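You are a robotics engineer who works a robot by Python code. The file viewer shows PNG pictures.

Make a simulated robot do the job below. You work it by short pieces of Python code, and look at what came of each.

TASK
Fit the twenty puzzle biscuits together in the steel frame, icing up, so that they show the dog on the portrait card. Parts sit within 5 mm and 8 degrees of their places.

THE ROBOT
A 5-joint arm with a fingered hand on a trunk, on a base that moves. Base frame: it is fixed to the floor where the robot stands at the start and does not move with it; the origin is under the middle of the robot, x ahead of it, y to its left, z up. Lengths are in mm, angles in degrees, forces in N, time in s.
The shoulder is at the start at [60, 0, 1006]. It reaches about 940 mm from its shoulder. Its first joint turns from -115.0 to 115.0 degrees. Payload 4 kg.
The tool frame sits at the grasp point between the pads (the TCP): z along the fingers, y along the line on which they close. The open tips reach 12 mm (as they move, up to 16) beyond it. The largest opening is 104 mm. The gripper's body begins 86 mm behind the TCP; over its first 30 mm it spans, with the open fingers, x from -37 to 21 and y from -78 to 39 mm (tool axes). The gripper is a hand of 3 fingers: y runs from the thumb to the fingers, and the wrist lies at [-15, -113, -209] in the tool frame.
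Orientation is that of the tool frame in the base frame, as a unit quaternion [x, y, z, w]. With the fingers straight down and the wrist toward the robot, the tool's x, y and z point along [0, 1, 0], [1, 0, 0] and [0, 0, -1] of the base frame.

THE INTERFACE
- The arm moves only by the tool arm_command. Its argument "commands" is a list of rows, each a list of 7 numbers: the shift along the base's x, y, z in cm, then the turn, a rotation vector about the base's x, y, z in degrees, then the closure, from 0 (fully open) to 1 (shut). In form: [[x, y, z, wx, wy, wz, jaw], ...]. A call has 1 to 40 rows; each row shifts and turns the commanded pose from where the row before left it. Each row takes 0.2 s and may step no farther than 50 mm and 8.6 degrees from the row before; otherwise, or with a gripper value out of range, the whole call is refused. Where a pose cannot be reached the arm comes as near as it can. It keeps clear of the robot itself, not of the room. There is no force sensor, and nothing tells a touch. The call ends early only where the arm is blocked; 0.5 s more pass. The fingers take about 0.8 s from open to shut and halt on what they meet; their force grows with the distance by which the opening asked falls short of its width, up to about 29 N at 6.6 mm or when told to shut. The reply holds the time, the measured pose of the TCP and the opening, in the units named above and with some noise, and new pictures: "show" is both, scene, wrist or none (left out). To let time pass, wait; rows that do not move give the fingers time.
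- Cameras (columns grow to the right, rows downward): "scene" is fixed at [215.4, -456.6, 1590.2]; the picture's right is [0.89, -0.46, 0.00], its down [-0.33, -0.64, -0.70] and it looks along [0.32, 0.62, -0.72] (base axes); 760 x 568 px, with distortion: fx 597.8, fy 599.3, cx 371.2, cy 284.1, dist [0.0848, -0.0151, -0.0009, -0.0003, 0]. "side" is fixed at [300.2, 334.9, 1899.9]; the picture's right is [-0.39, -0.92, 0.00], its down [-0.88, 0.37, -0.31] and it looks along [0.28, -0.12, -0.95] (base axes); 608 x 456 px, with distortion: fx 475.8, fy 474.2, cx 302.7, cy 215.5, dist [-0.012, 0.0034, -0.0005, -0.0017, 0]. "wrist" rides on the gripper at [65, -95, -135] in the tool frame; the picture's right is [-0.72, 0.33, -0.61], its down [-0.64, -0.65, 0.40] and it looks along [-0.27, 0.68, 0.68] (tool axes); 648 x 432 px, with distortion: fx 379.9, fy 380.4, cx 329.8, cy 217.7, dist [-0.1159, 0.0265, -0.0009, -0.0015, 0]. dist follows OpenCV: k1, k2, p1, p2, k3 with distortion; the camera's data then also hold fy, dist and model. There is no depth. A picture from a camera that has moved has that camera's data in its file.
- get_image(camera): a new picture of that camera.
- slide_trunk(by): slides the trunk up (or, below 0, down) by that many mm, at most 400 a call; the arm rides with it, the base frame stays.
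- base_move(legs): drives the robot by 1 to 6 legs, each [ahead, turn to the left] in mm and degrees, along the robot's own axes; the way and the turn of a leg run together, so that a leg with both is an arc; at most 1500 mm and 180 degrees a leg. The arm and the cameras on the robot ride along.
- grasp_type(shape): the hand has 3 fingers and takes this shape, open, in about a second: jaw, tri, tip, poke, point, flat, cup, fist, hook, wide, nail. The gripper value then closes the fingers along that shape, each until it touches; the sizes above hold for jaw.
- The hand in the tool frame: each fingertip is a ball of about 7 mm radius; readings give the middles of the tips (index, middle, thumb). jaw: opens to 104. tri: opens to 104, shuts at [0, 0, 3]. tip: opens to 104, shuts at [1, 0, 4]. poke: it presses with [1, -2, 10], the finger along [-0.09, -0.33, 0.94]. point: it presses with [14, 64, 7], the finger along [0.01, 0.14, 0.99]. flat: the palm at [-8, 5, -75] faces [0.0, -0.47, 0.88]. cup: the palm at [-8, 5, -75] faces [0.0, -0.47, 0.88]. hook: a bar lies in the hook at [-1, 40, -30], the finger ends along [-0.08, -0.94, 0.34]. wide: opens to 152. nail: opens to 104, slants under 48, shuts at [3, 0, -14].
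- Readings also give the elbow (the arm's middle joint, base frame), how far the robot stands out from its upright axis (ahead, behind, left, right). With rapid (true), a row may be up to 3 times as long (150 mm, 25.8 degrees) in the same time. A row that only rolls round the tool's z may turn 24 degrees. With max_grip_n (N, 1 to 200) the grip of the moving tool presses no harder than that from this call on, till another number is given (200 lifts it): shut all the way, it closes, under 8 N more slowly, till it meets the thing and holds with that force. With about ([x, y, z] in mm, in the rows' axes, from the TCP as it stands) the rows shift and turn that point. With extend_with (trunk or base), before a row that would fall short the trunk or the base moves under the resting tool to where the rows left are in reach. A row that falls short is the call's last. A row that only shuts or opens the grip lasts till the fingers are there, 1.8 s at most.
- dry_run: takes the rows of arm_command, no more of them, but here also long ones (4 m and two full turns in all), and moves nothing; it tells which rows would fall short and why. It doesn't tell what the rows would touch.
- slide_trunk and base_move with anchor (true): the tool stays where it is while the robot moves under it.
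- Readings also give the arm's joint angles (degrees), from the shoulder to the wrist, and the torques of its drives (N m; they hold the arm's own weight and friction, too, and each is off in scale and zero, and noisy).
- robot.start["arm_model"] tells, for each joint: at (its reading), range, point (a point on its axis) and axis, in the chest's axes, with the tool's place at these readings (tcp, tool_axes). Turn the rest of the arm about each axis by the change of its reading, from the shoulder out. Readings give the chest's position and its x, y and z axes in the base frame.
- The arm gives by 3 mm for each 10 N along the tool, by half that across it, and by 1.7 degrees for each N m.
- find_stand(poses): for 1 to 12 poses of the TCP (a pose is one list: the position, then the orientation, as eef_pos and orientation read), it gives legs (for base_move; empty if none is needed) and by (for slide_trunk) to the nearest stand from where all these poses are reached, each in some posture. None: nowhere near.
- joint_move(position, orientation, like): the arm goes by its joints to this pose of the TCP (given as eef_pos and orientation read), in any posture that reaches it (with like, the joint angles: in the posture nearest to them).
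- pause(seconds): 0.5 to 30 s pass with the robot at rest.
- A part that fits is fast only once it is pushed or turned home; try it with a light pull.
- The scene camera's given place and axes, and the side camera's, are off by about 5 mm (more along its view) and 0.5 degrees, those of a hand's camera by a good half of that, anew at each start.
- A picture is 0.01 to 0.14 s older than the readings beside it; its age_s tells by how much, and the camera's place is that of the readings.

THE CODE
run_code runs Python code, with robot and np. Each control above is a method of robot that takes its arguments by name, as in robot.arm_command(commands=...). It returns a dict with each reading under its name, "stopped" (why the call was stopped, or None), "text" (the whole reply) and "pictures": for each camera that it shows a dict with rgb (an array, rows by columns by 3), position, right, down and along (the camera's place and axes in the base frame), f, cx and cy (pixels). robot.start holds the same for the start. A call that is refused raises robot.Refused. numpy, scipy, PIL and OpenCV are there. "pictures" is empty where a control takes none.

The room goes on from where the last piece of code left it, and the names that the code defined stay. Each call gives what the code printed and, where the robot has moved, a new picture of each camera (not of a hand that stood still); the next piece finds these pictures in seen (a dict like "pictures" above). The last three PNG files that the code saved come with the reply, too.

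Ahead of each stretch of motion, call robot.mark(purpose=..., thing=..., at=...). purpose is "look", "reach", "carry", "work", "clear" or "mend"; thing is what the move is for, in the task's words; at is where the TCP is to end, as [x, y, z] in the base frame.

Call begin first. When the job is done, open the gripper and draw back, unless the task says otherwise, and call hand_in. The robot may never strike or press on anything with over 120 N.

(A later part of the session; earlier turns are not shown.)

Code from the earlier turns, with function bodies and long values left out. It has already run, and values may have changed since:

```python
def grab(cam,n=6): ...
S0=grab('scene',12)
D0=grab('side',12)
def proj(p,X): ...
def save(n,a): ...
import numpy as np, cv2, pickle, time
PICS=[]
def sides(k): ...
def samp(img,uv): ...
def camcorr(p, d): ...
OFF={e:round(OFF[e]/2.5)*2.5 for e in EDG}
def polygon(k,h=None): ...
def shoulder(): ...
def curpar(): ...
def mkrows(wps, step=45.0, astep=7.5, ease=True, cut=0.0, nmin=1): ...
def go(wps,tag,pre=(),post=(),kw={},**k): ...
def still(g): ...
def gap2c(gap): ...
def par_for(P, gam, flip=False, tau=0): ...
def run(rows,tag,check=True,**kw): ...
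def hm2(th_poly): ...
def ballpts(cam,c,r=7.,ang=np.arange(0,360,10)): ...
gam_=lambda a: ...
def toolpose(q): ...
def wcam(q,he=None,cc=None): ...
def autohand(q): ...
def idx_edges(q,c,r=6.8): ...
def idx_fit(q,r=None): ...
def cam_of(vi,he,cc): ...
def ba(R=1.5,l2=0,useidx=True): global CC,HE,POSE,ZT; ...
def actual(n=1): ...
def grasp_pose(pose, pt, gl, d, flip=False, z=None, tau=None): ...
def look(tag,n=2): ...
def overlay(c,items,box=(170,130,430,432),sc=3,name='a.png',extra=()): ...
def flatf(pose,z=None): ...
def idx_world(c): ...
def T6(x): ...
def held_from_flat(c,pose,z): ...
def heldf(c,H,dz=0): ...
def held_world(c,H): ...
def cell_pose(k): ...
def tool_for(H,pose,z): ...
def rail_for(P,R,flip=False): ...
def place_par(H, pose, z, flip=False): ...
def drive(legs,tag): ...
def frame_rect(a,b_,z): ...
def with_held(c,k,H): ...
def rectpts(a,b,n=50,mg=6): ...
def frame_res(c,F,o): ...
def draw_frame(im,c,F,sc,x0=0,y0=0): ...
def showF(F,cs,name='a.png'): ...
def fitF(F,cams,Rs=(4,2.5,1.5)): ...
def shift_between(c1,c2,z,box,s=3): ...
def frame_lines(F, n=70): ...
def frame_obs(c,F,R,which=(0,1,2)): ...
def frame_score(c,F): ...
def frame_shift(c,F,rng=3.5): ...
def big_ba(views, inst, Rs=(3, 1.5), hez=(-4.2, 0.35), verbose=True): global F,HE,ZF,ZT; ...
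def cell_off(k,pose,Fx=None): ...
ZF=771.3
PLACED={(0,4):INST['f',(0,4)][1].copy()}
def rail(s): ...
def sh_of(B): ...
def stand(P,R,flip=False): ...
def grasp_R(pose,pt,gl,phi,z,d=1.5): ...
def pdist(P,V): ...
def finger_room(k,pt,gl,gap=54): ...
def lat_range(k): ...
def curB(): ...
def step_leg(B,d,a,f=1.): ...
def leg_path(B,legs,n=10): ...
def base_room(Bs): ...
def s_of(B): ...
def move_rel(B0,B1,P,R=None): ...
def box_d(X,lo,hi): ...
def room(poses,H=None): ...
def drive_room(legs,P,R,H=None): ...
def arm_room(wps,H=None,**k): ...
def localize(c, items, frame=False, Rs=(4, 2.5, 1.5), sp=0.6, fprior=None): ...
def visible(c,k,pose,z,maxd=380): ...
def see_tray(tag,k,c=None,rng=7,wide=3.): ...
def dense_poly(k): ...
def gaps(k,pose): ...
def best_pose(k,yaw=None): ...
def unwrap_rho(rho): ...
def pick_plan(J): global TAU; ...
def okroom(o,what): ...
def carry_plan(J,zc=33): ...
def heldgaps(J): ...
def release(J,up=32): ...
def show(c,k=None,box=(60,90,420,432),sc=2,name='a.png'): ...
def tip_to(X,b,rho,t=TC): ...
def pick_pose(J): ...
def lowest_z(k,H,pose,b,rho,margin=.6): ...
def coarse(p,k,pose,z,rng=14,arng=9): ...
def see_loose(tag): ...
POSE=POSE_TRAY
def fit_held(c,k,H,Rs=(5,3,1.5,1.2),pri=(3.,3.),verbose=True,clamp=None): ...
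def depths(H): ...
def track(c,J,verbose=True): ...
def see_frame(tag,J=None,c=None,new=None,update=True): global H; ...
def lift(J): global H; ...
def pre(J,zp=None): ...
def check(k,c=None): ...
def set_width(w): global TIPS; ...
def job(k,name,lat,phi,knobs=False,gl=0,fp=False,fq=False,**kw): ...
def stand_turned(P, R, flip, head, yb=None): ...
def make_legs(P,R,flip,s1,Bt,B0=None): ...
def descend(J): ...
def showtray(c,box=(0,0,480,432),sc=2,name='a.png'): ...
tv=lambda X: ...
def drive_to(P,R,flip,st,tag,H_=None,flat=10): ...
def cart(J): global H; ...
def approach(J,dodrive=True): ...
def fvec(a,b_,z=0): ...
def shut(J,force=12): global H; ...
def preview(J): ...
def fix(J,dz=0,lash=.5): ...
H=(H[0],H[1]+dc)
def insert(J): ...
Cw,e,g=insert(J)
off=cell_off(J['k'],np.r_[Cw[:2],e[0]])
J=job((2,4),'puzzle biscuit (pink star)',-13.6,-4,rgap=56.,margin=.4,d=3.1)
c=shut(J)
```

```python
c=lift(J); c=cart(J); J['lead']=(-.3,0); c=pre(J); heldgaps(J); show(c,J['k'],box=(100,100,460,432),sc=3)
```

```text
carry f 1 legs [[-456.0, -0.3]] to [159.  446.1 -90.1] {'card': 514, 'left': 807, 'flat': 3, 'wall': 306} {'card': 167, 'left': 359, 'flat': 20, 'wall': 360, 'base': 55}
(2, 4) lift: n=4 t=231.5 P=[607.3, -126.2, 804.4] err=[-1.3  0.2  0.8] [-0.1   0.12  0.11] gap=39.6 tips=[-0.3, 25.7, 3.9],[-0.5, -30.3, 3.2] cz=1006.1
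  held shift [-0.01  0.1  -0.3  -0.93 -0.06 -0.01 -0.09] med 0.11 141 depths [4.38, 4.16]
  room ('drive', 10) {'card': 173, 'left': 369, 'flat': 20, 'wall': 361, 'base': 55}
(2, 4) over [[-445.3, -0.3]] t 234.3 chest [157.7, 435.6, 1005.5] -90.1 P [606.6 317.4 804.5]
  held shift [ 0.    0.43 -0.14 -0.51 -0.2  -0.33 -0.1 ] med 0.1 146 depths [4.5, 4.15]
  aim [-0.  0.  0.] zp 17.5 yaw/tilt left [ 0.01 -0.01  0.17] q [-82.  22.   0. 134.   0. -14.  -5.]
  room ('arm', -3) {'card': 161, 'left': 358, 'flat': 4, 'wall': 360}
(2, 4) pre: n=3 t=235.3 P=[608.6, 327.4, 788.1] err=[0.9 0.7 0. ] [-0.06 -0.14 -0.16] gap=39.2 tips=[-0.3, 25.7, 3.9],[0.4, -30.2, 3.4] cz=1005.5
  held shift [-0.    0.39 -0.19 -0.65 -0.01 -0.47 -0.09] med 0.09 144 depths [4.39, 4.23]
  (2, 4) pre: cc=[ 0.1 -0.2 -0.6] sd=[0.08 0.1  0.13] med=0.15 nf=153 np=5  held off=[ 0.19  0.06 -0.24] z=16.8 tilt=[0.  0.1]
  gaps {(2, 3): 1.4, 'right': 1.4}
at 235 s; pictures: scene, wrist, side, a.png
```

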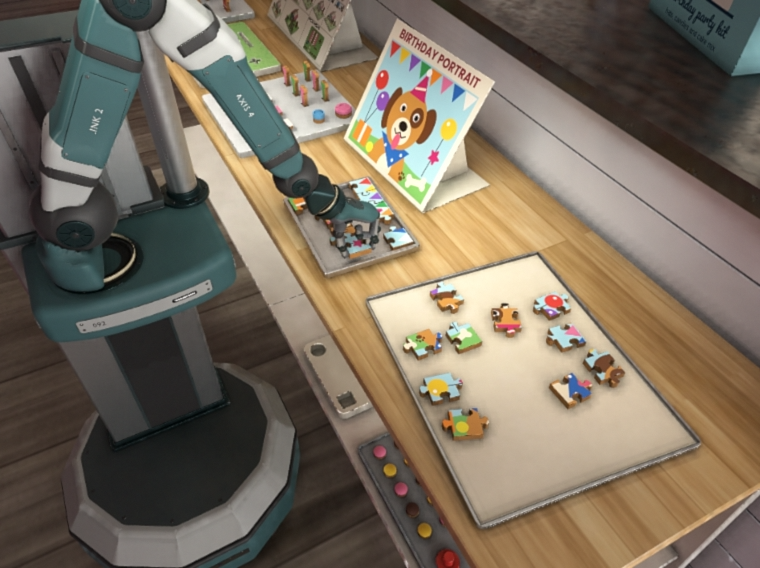

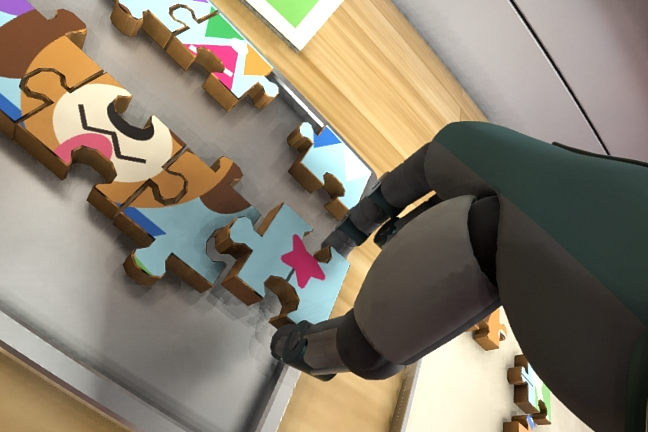

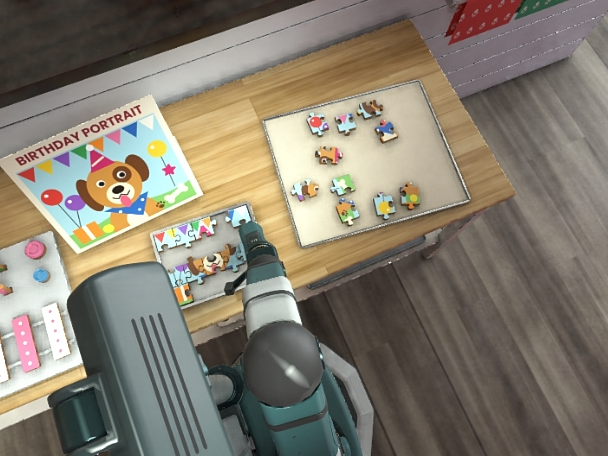

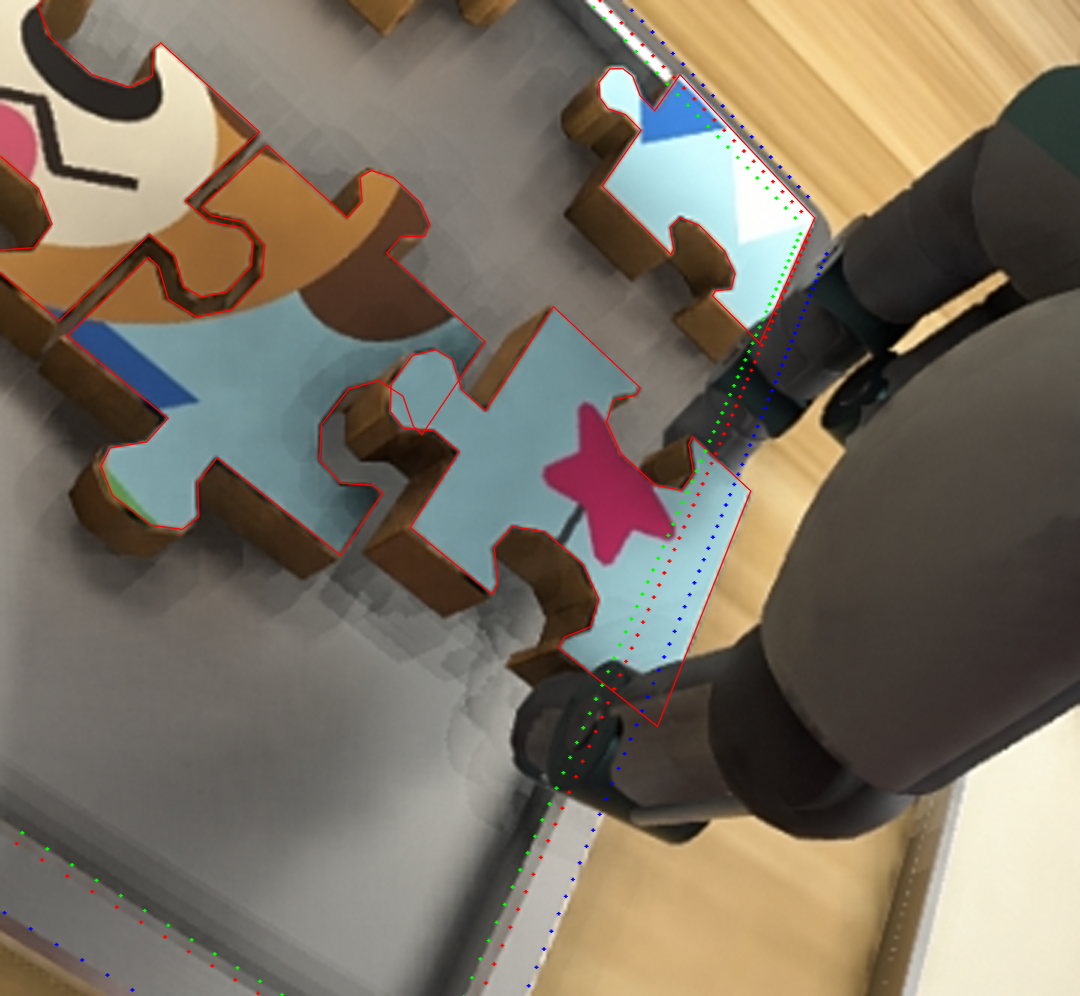

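```python
J['end']=(-.1,0)
Cw,e,g=insert(J); off=cell_off(J['k'],np.r_[Cw[:2],e[0]])
if Cw[2]-ZF<3.4 and np.abs(off[:2]).max()<1.1 and np.abs(e[1:]).max()<2.2:
    c=release(J); show(c,None,box=(0,0,460,432),sc=2)
    print({k:cell_off(k,PLACED[k]).round(1).tolist() for k in sorted(PLACED)})
    for phi in(-16,-12,-8,-4,0,4,8):
        J=job((0,3),'puzzle biscuit (pink flag)',1.5,phi,knobs=True)
        try: print(phi,end=' ');preview(J)
        except Exception as e_: print('fail',repr(e_))
    print(lat_range((0,3)))
else: show(J['c'],J['k'],box=(100,100,460,432),sc=3)
```

```text
insert by [ -0.49  -0.03 -15.33] to top 1.4
(2, 4) in: n=5 t=236.6 P=[607.7, 326.9, 772.8] err=[0.4 0.1 0.7] [-0.06 -0.14 -0.15] gap=39.2 tips=[-0.3, 25.7, 3.9],[0.4, -30.2, 3.4] cz=1005.5
  held shift [-0.01  0.39 -0.19 -0.73  0.05 -0.54 -0.07] med 0.1 145 depths [4.38, 4.28]
  (2, 4) in: cc=[ 0.2  0.3 -0.3] sd=[0.08 0.1  0.12] med=0.16 nf=145 np=4  held off=[-0.37  0.07 -0.28] z=1.6 tilt=[0.1 0. ]
  dtq [-0.14  0.25  0.04 -0.17 -0.06 -0.06  0.  ]
  gaps {(2, 3): 1.8, 'right': 1.4}
(2, 4) up: n=4 t=238.5 P=[606.6, 327.5, 803.9] err=[-0.7  0.7 -0.3] [-0.05 -0.14 -0.15] gap=58.0 tips=[-0.3, 34.9, 3.8],[1.7, -35.5, 3.5] cz=1005.5
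  (2, 4) seated: cc=[ 1.1 -0.3  0.5] sd=[0.08 0.1  0.12] med=0.14 nf=231 np=6 
  SEATED (2, 4) off [-0.28 -0.11 -0.36] dz 0.0 tilt [0.1 0.1] med 0.08 gaps {(2, 3): 1.6, 'right': 1.2}
{(0, 0): [1.0, -0.2, -0.3], (0, 1): [0.3, 0.4, -0.1], (0, 2): [0.0, -0.0, -0.1], (0, 4): [-1.5, 0.4, -0.4], (2, 0): [-0.2, -0.2, -0.7], (2, 1): [-0.7, -0.3, 0.9], (2, 2): [0.4, 0.3, 0.4], (2, 3): [-0.3, 0.1, 0.1], (2, 4): [-0.3, -0.1, -0.4], (3, 0): [-0.5, -1.3, 1.5]}
-16 (0, 3) room [36.7 36.9] [4.5 4.5] pick [160. 404. -90.] [-62.  64.   0.  57.   0.  18. -25.] place [160. 677. -90.] [-67.  36.   0. 109.   0.  -6. -25.] legs [[31.0, 0.0]] {'card': 168, 'left': 362, 'flat': 22, 'wall': 361, 'base': 56}
-12 (0, 3) room [36.7 36.9] [4.5 4.5] pick [160. 332. -90.] [-67.  58.   0.  68.   0.  15. -19.] place [160. 623. -90.] [-72.  34.   0. 112.   0.  -6. -19.] legs [[103.0, 0.0]] {'card': 168, 'left': 362, 'flat': 22, 'wall': 361, 'base': 56}
-8 (0, 3) room [36.7 36.9] [4.5 4.5] pick [160. 261. -90.] [-71.  54.   0.  75.   0.  12. -13.] place [160. 569. -90.] [-76.  33.   0. 115.   0.  -6. -13.] legs [[174.0, 0.0]] {'card': 168, 'left': 362, 'flat': 22, 'wall': 361, 'base': 56}
-4 (0, 3) room [36.7 36.9] [4.5 4.5] pick [160. 192. -90.] [-77.  52.   0.  80.   0.  10.  -6.] place [160. 515. -90.] [-82.  32.   0. 117.   0.  -6.  -6.] legs [[243.0, 0.0]] {'card': 168, 'left': 362, 'flat': 22, 'wall': 360, 'base': 56}
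0 (0, 3) room [36.7 36.9] [4.5 4.5] pick [160. 124. -90.] [-82.  50.   0.  84.   0.   8.  -0.] place [160. 461. -90.] [-87.  31.   0. 118.   0.  -7.  -0.] legs [[311.0, 0.0]] {'card': 168, 'left': 362, 'flat': 22, 'wall': 360, 'base': 56}
4 (0, 3) room [36.7 36.9] [4.5 4.5] pick [160.  58. -90.] [-87.  49.   0.  86.   0.   7.   6.] place [160. 408. -90.] [-92.  31.   0. 118.   0.  -7.   6.] legs [[377.0, 0.0]] {'card': 168, 'left': 362, 'flat': 22, 'wall': 360, 'base': 56}
8 (0, 3) room [36.7 36.9] [4.5 4.5] pick [160.  -6. -90.] [-92.  49.   0.  86.   0.   6.  13.] place [160. 356. -90.] [-97.  32.   0. 117.   0.  -8.  13.] legs [[441.0, 0.0]] {'card': 168, 'left': 362, 'flat': 22, 'wall': 360, 'base': 56}
(-12.3, 17.3)
at 239 s; pictures: scene, wrist, side, a.png
```

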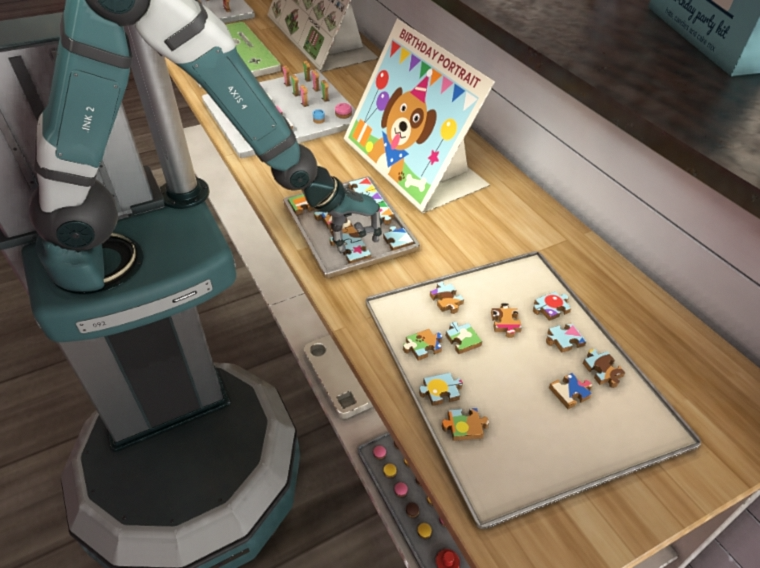

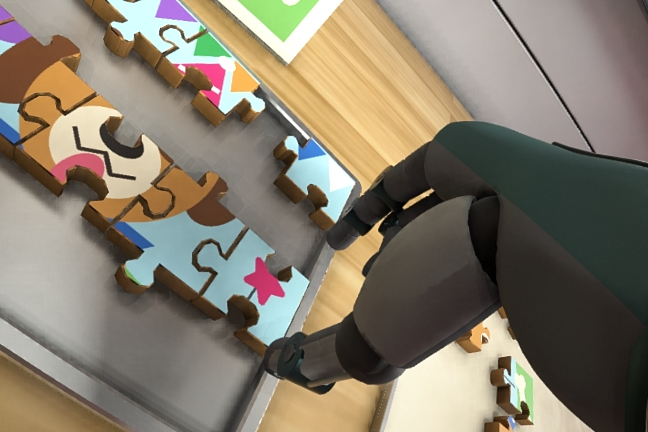

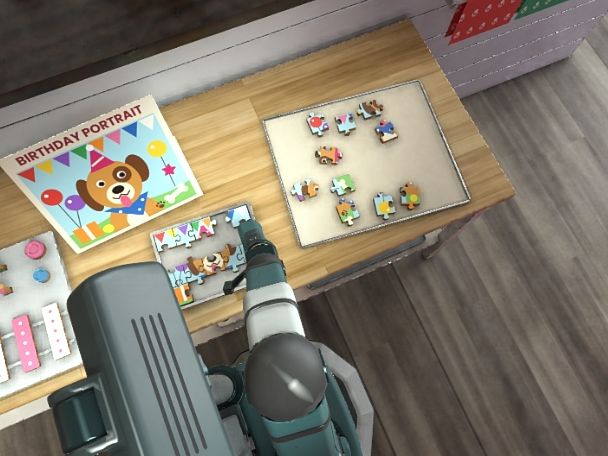

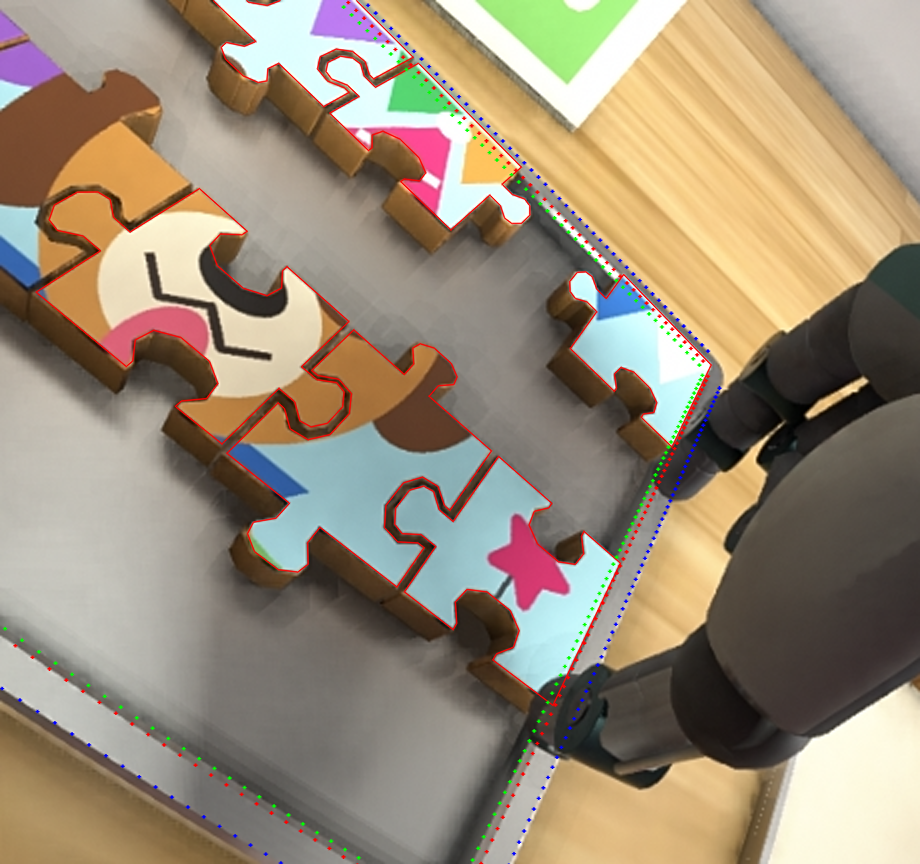

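```python
J=job((0,3),'puzzle biscuit (pink flag)',1.8,-4,knobs=True,rgap=68.,margin=.5,d=2.7)
c=approach(J); im1=showtray(c,name='a.png'); c=descend(J); c=shut(J); overlay(c,[(J['k'],heldf(c,H))],box=(160,180,440,432),sc=3,name='b.png')
```

```text
room ('drive', 15) {'card': 168, 'left': 362, 'flat': 22, 'wall': 360, 'base': 56}
(0, 3) stand [[242.9, 0.3]] t 240.5 chest [158.6, 193.0, 1004.8] -89.77 P [607.7  87.5 804.7]
  phi -4.0 th -13.5 q [-76.  52.   0.  80.   0.  10.  -7.]
  room ('arm', 3) {'card': 333, 'left': 604, 'flat': 6, 'wall': 131}
(0, 3) hover: n=8 t=242.6 P=[838.0, -17.6, 788.2] err=[ 0.2  0.5 -0.9] [-0.06  0.04 -0.09] gap=72.0 tips=[-0.6, 40.6, 4.0],[1.1, -43.3, 3.1] cz=1004.8
  (0, 3) hover: cc=[-0.5 -0.1  0.7] sd=[0.25 0.23 0.18] med=0.13 n=81/3 moved=[ 0.19 -0.23 -0.18] TCP=[838.1 -18.  789. ]
(0, 3) down: n=4 t=243.6 P=[838.0, -17.2, 767.5] err=[ 0.   1.1 -0.6] [-0.33 -0.09  0.18] gap=72.0 tips=[-0.6, 40.6, 4.0],[1.1, -43.3, 3.1] cz=1004.8
  (0, 3) down: cc=[ 0.3 -0.3  0.1] sd=[0.25 0.23 0.15] med=0.12 n=56/3 moved=[-0.13 -0.08 -0.03] TCP=[837.6 -18.1 767.6]
  left [ 0.22 -0.32  0.46] dtq [ 0.32 -1.1  -0.1   0.53 -0.02 -0.04  0.04]
(0, 3) shut: n=2 t=245.1 P=[838.1, -17.3, 767.7] err=[0.5 0.8 0.1] [-0.33 -0.09  0.18] gap=54.3 tips=[-0.1, 33.5, 4.3],[-0.1, -36.5, 3.2] cz=1004.8
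  (0, 3) shut: cc=[ 0.2 -0.4  0.1] sd=[0.25 0.23 0.15] med=0.13 n=52/3 moved=[-0.86 -0.25  0.23] TCP=[837.5 -18.2 767.7]
  held shift [-0.01  0.07  0.13  0.04 -0.46  0.12 -0.04] med 0.1 99 depths [3.26, 3.26]
  pinch middle in tool [-0.7 -0.4  0.3]
at 245 s; pictures: scene, wrist, side, a.png, b.png
```

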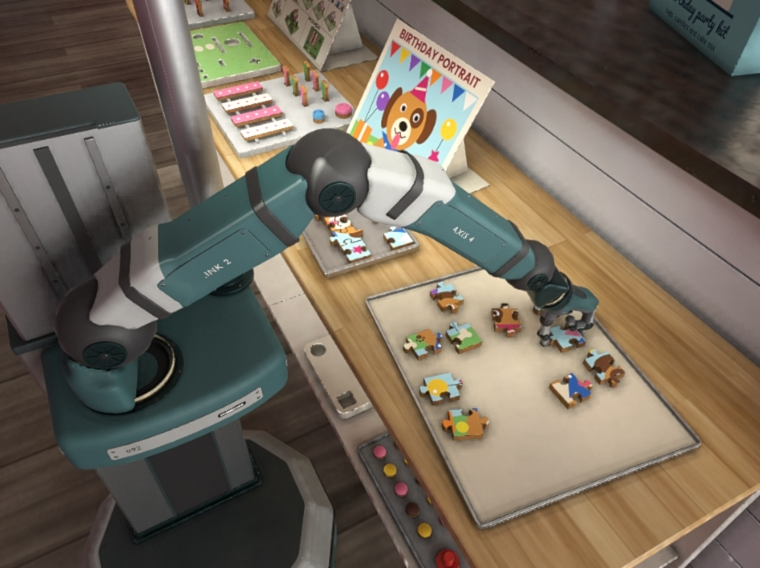

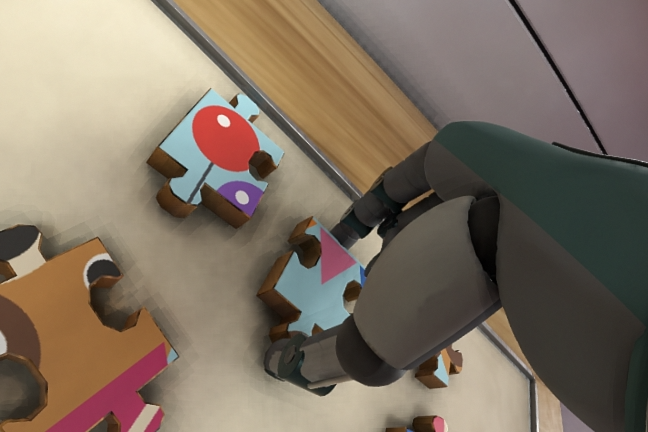

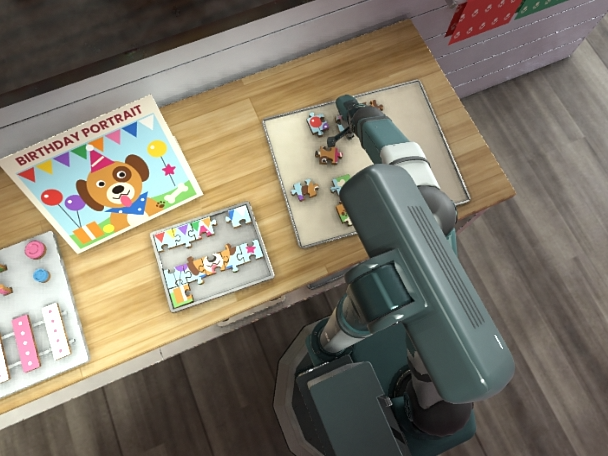

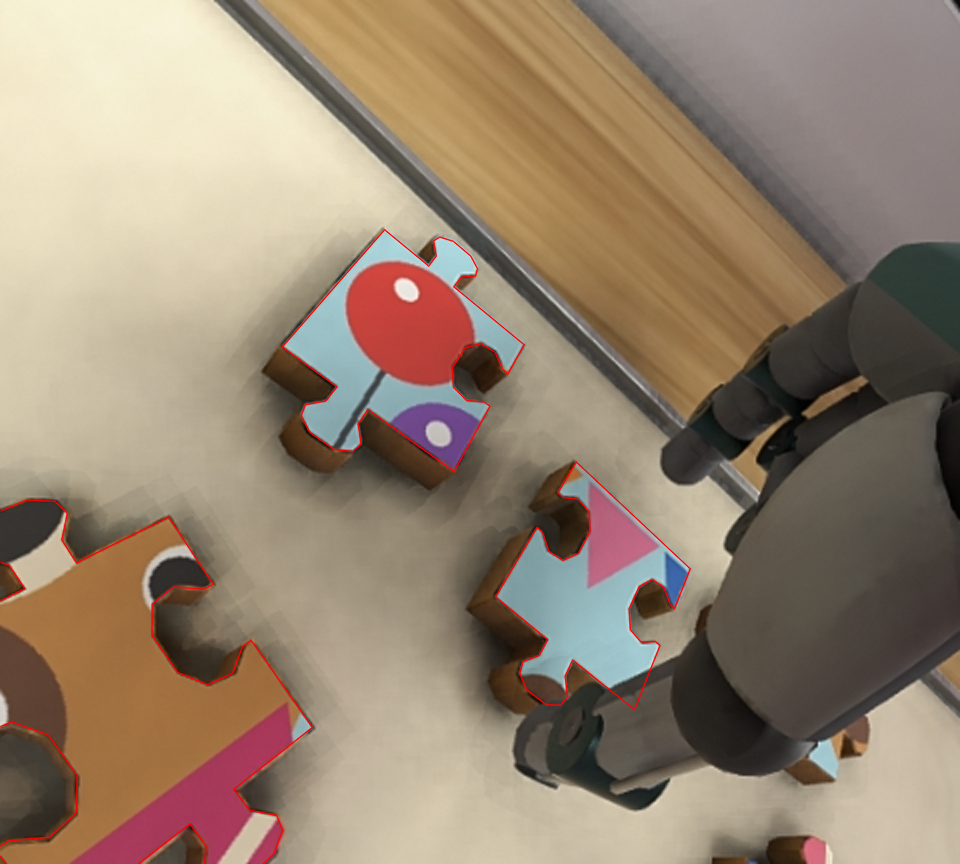

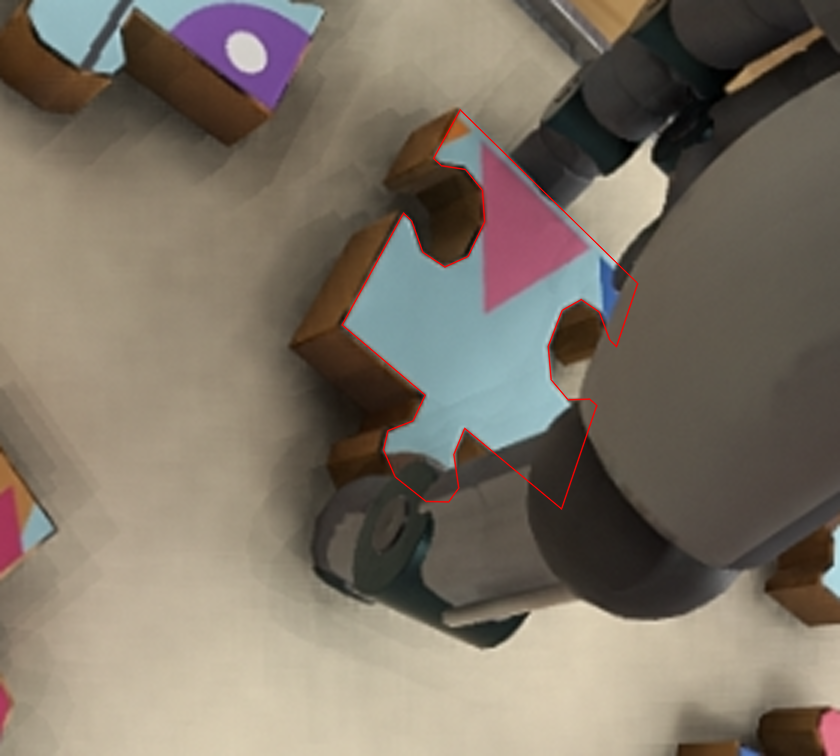

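```python
cT=c
c=lift(J); c=cart(J); c=pre(J); heldgaps(J); show(c,J['k'],box=(100,100,460,432),sc=3)
```

```text
carry f 1 legs [[-325.9, -0.4]] to [158.4 519.2 -90.1] {'card': 318, 'left': 619, 'flat': 1, 'wall': 132} {'card': 70, 'left': 303, 'flat': 20, 'wall': 267, 'base': 55}
(0, 3) lift: n=6 t=246.8 P=[702.3, 63.4, 805.1] err=[ 0.7 -0.2  0.4] [ 0.06 -0.28 -0.14] gap=53.8 tips=[0.6, 32.9, 4.2],[0.2, -36.0, 3.3] cz=1004.8
  held shift [ 0.02  0.88  0.68  0.77  0.54  0.39 -0.07] med 0.06 98 depths [3.71, 4.37]
  room ('drive', 10) {'card': 67, 'left': 291, 'flat': 20, 'wall': 266, 'base': 55}
(0, 3) over [[-338.3, -0.4]] t 249.2 chest [160.1, 531.6, 1004.5] -90.37 P [702.1 396.7 804.5]
  held shift [ 0.    0.3   0.25  0.04  0.21  0.92 -0.04] med 0.09 97 depths [3.41, 3.67]
  aim [-0.61  0.11 -0.32] zp 17.5 yaw/tilt left [-0.    0.   -0.04] q [-80.  31.   0. 116.   0.  -5.  -7.]
  room ('arm', -3) {'card': 63, 'left': 295, 'flat': 4, 'wall': 267}
(0, 3) pre: n=3 t=250.3 P=[697.6, 385.9, 789.0] err=[-2.3  0.   0.1] [ 0.01  0.2  -0.08] gap=53.4 tips=[0.9, 32.0, 3.6],[0.6, -36.8, 3.5] cz=1005.5
  held shift [ 0.    0.33  0.33  0.01  0.08  1.17 -0.05] med 0.09 97 depths [3.55, 3.65]
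  (0, 3) pre: cc=[0.  0.  0.4] sd=[0.15 0.11 0.13] med=0.21 nf=128 np=3  held off=[-2.33  0.52 -0.08] z=18.3 tilt=[ 0. -0.]
  gaps {(0, 4): 0.9, (0, 2): -0.2, 'far': 3.8}
at 250 s; pictures: scene, wrist, side, a.png
```

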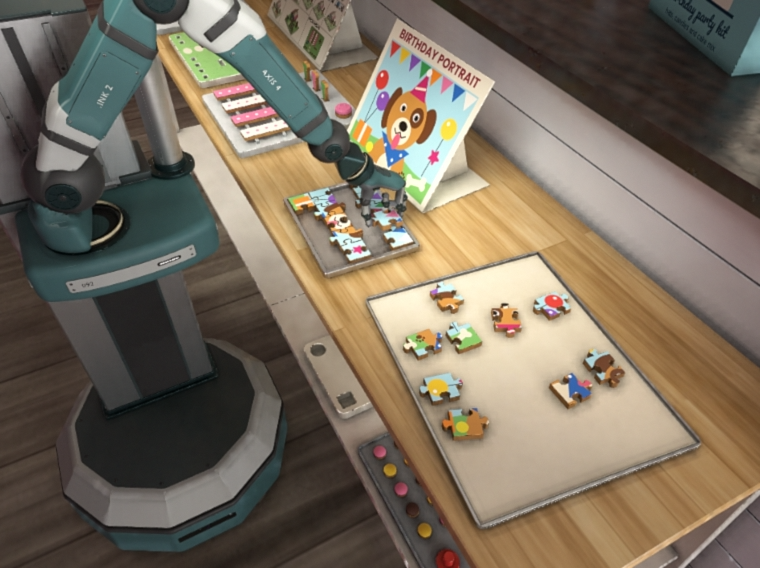

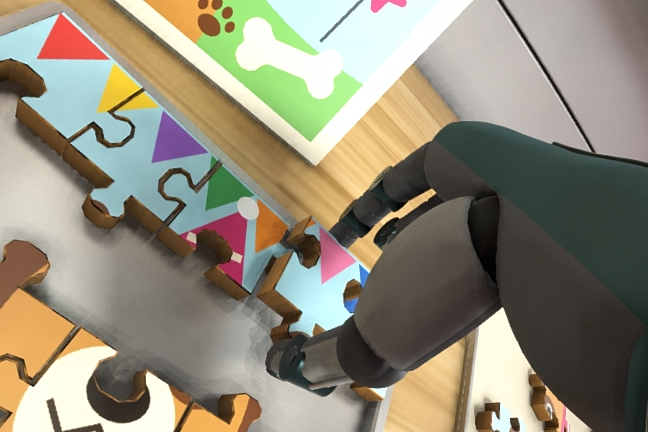

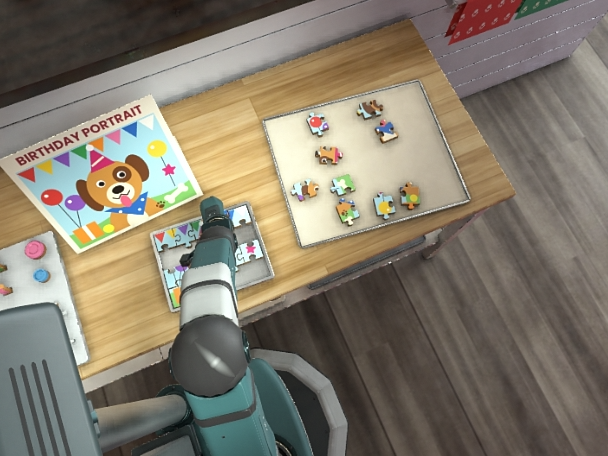

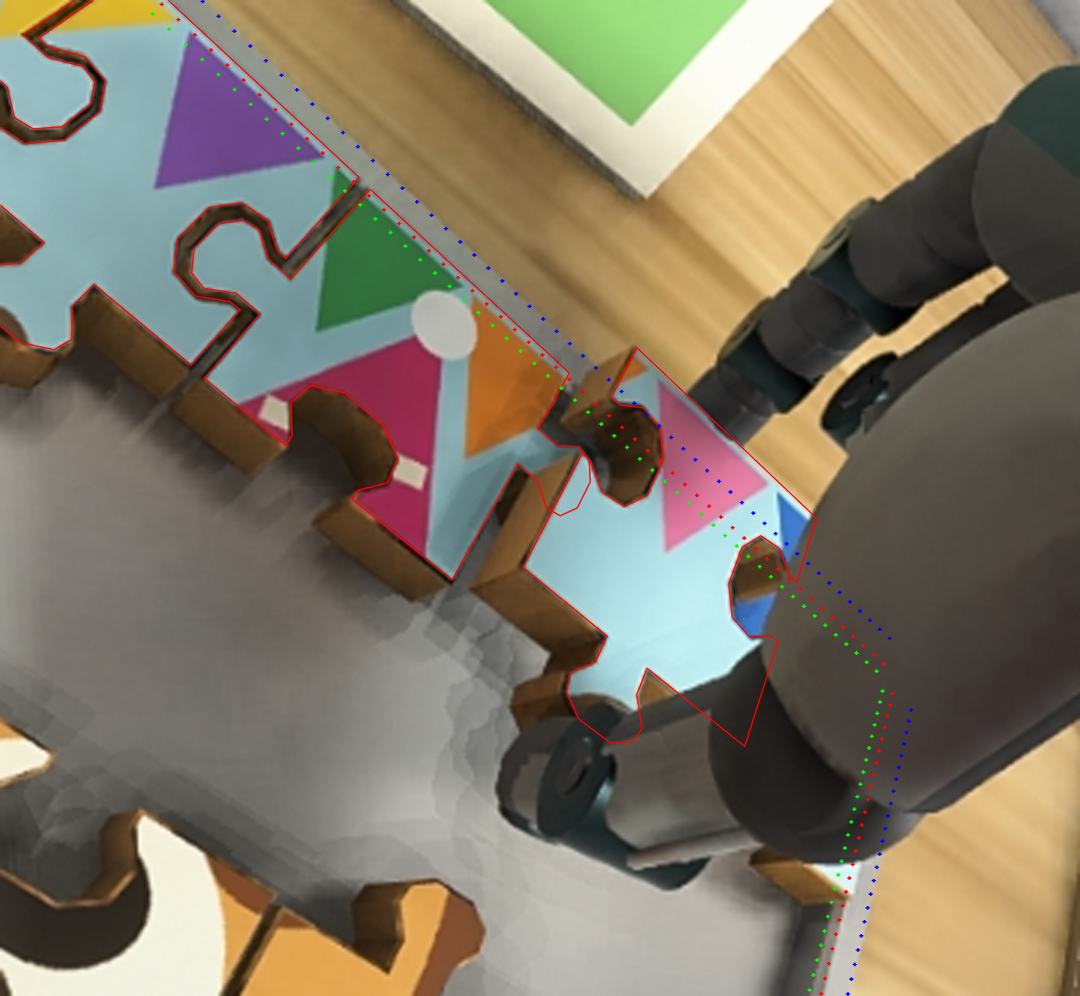

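```python
fix(J,dz=-3); show(J['c'],J['k'],box=(160,160,440,432),sc=3)
```

```text
(0, 3) fix: n=1 t=251.0 P=[701.9, 385.0, 785.8] err=[ 2.  -0.8 -0.9] [ 0.01  0.2  -0.05] gap=53.8 tips=[0.9, 32.0, 3.6],[0.6, -36.8, 3.5] cz=1005.5
  held shift [-0.01  0.49 -0.09  0.11 -0.35  0.52 -0.04] med 0.08 99 depths [3.34, 2.91]
  (0, 3) fix: cc=[-0.5 -0.1  0.8] sd=[0.15 0.12 0.13] med=0.19 nf=127 np=3  held off=[ 0.12 -0.15 -0.72] z=15.0 tilt=[-0.4  0.1]
  gaps {(0, 4): 0.8, (0, 2): 1.3, 'far': 1.1}
at 251 s; pictures: scene, wrist, side, a.png
```

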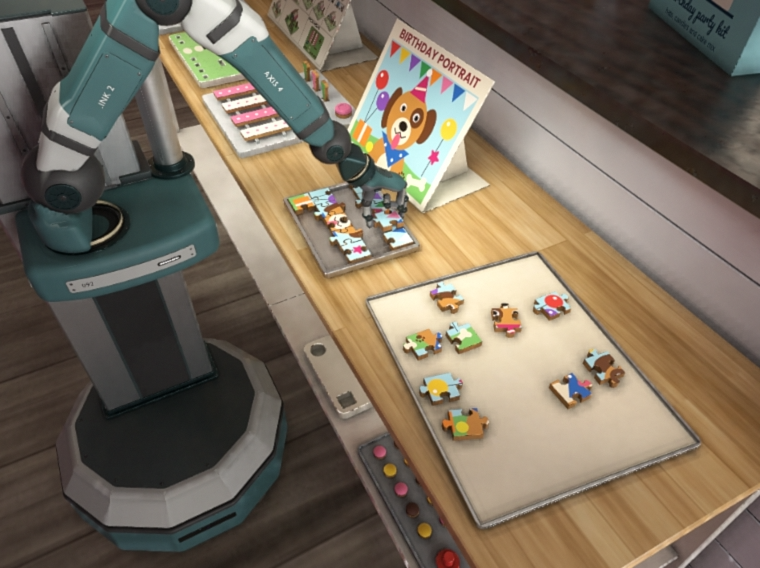

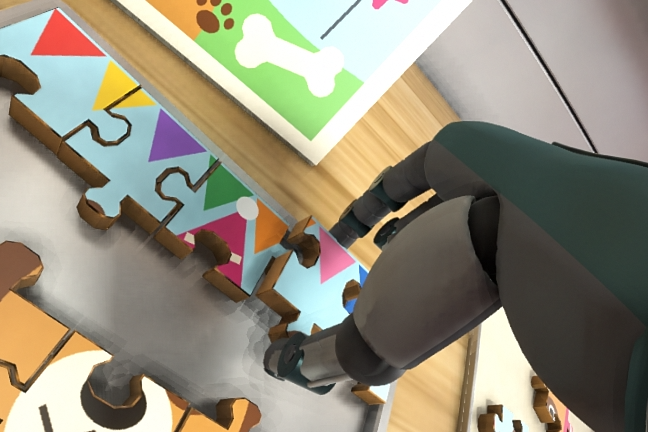

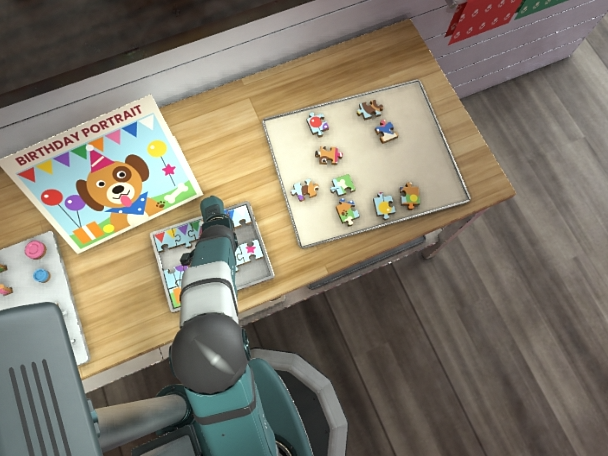

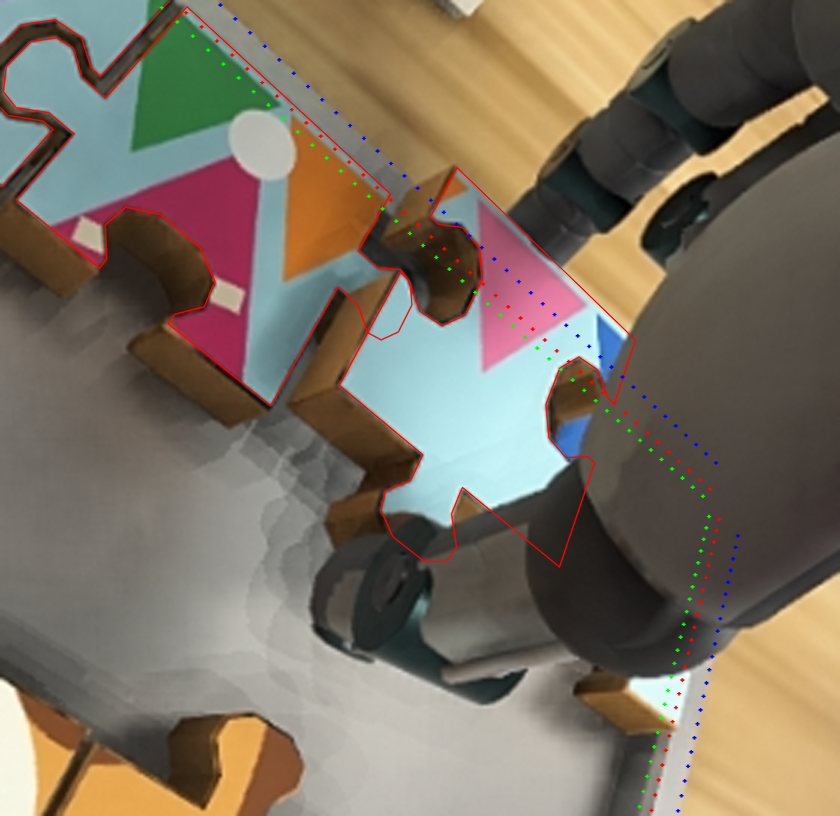

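```python
J['lead']=(.3,0);J['end']=(.3,0)
Cw,e,g=insert(J); off=cell_off(J['k'],np.r_[Cw[:2],e[0]])
if Cw[2]-ZF<10 and min(g.values())>.4 and np.abs(e[1:]).max()<2.:
    c=release(J); show(c,None,box=(0,0,460,432),sc=2)
    print({k:cell_off(k,PLACED[k]).round(1).tolist() for k in sorted(PLACED)})
else: show(J['c'],J['k'],box=(100,100,460,432),sc=3)
```

```text
insert by [-0.41  0.29 -6.67] to top 8.3
(0, 3) in: n=3 t=252.0 P=[701.3, 384.8, 779.6] err=[ 0.8 -0.9 -0.5] [ 0.01  0.2  -0.03] gap=53.8 tips=[0.9, 32.0, 3.6],[0.6, -36.8, 3.5] cz=1005.5
  held shift [-0.01  0.48 -0.13  0.12 -0.25  0.48 -0.04] med 0.09 99 depths [3.25, 2.95]
  (0, 3) in: cc=[-0.   0.4  0.4] sd=[0.16 0.13 0.14] med=0.18 nf=119 np=3  held off=[ 0.13 -0.08 -0.78] z=8.6 tilt=[-0.3  0.1]
  dtq [ 0.17  0.11 -0.05 -0.05  0.   -0.07  0.01]
  gaps {(0, 4): 0.8, (0, 2): 1.1, 'far': 1.0}
(0, 3) up: n=4 t=253.9 P=[701.2, 384.3, 812.1] err=[ 0.6 -1.2 -0.3] [ 0.01  0.2  -0.01] gap=70.3 tips=[0.2, 41.2, 4.1],[0.2, -41.0, 3.1] cz=1005.5
  (0, 3) seated: cc=[-0.3  0.1 -0.2] sd=[0.12 0.12 0.12] med=0.15 nf=130 np=5 
  SEATED (0, 3) off [-0.63  0.31 -1.1 ] dz 0.3 tilt [ 0.1 -0.2] med 0.07 gaps {(0, 4): 1.6, (0, 2): 1.3, 'far': 1.7}
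{(0, 0): [0.7, 0.3, -0.2], (0, 1): [-0.1, 0.6, 0.0], (0, 2): [-0.3, 0.0, -0.1], (0, 3): [-0.6, 0.3, -1.1], (0, 4): [-1.6, 0.3, -0.4], (2, 0): [-0.2, -0.2, -0.7], (2, 1): [-0.7, -0.3, 0.9], (2, 2): [0.4, 0.3, 0.4], (2, 3): [-0.3, 0.1, 0.1], (2, 4): [-0.3, -0.1, -0.4], (3, 0): [-0.5, -1.3, 1.5]}
at 254 s; pictures: scene, wrist, side, a.png
```

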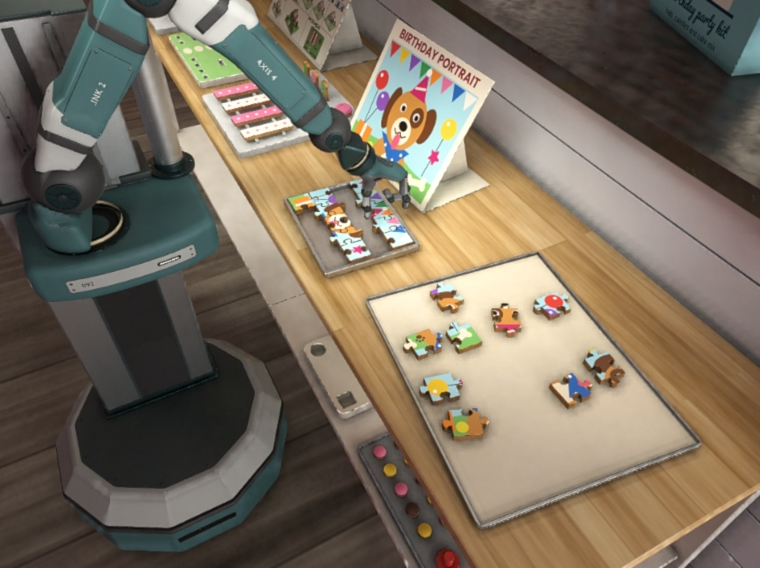

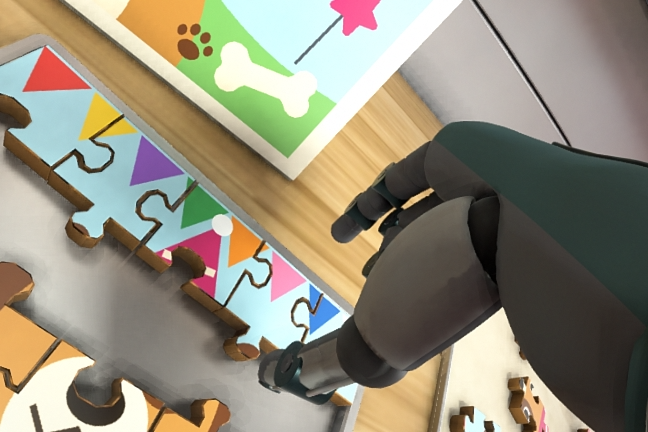

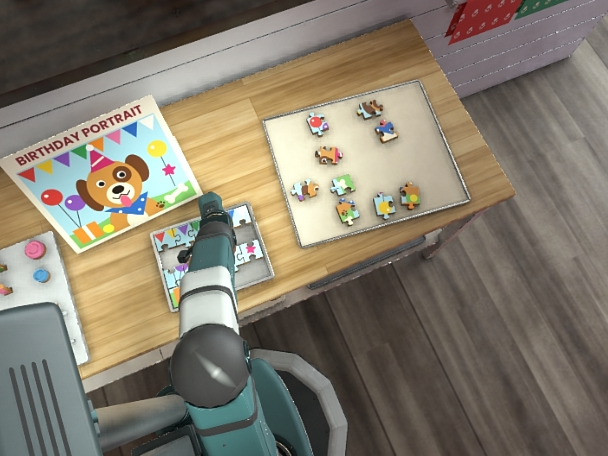

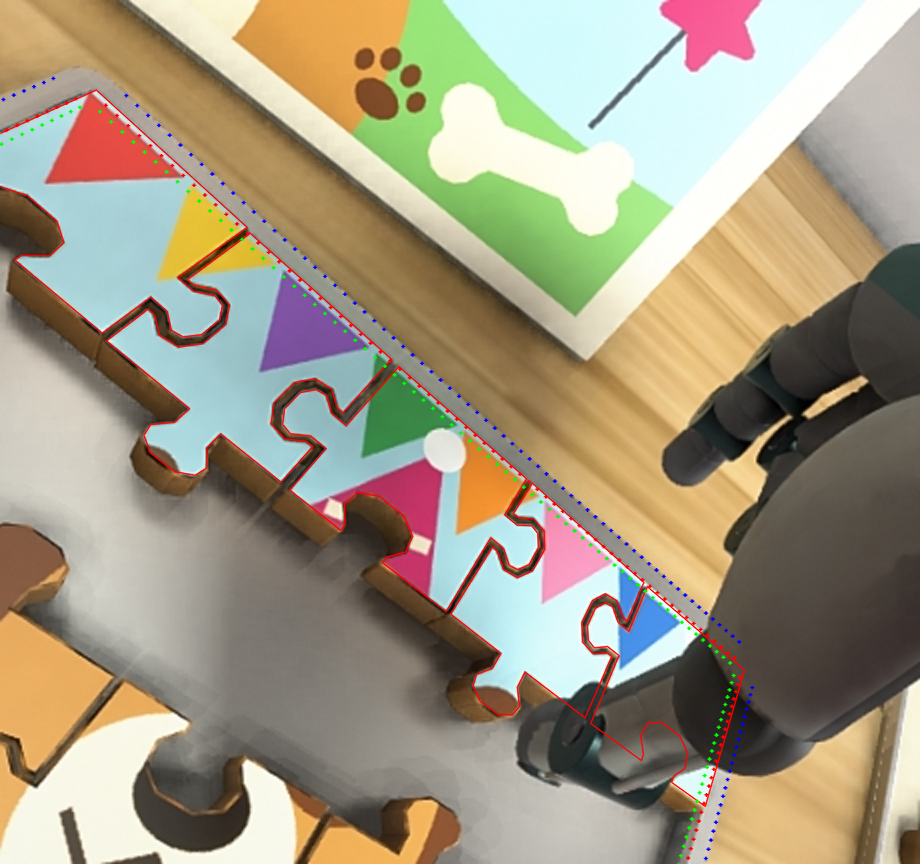

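```python
qs=[q for q in PICS if 'cc' in q and q['tag'] in('(0, 3) hover','(0, 3) down')]
ims=[]
def topv(c,z,x0=840,x1=950,y0=0,y1=100,s=6):
    gx=np.arange(x1,x0,-1/s);gy=np.arange(y1,y0,-1/s);X=np.stack(list(np.meshgrid(gx,gy,indexing='ij'))+[np.full((len(gx),len(gy)),z)],-1)
    im=np.uint8(np.clip(samp(np.asarray(c['rgb'],np.float32),proj(c,X)),0,255)).copy()
    for x in range(x0,x1,10): cv2.line(im,(0,int((x1-x)*s)),(12,int((x1-x)*s)),(255,0,0),1);cv2.putText(im,str(x),(14,int((x1-x)*s)+4),0,.4,(255,0,0),1)
    return im
c0=wcam(qs[0],cc=qs[0]['cc'])
save('a.png',np.hstack([topv(c0,754.4),topv(c0,761.)]))
sd_=camcorr(grab('side'),D0['cc']);sn=camcorr(grab('scene'),S0['cc'])
save('b.png',np.hstack([topv(sd_,754.4),topv(sn,754.4)]))
print(POSE[(1,0)])
for k in sorted(POSE):
    V=polygon(k);M=cv2.moments(np.float32(V));print(k,round(M['m00']),round(M['m10']/M['m00'],1),round(M['m01']/M['m00'],1),[(t,OFF[e] if t else None) for n,t,e in sides(k)])
```

```text
[869.91   48.885  -1.413]
(1, 0) 2191 -0.4 2.1 [(1, 5.0), (0, None), (1, 5.0), (-1, 5.0)]
(1, 1) 1996 0.2 -0.0 [(-1, -2.5), (1, 5.0), (-1, 2.5), (1, -2.5)]
(1, 2) 1996 -0.0 0.3 [(1, 2.5), (-1, -2.5), (1, 2.5), (-1, 2.5)]
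(1, 3) 1996 0.2 -0.5 [(-1, 2.5), (1, 2.5), (-1, 2.5), (1, 0.0)]
(1, 4) 2191 0.0 -1.8 [(1, -2.5), (-1, 0.0), (1, -2.5), (0, None)]
(3, 1) 2191 -1.5 0.4 [(-1, -5.0), (1, 0.0), (0, None), (1, 0.0)]
(3, 2) 1861 2.4 -0.4 [(1, -5.0), (-1, 0.0), (0, None), (-1, -2.5)]
(3, 3) 2191 -1.9 -0.2 [(-1, 2.5), (1, -2.5), (0, None), (1, -5.0)]
(3, 4) 2056 2.4 -1.4 [(1, 2.5), (-1, -5.0), (0, None), (0, None)]
at 254 s; pictures: a.png, b.png
```

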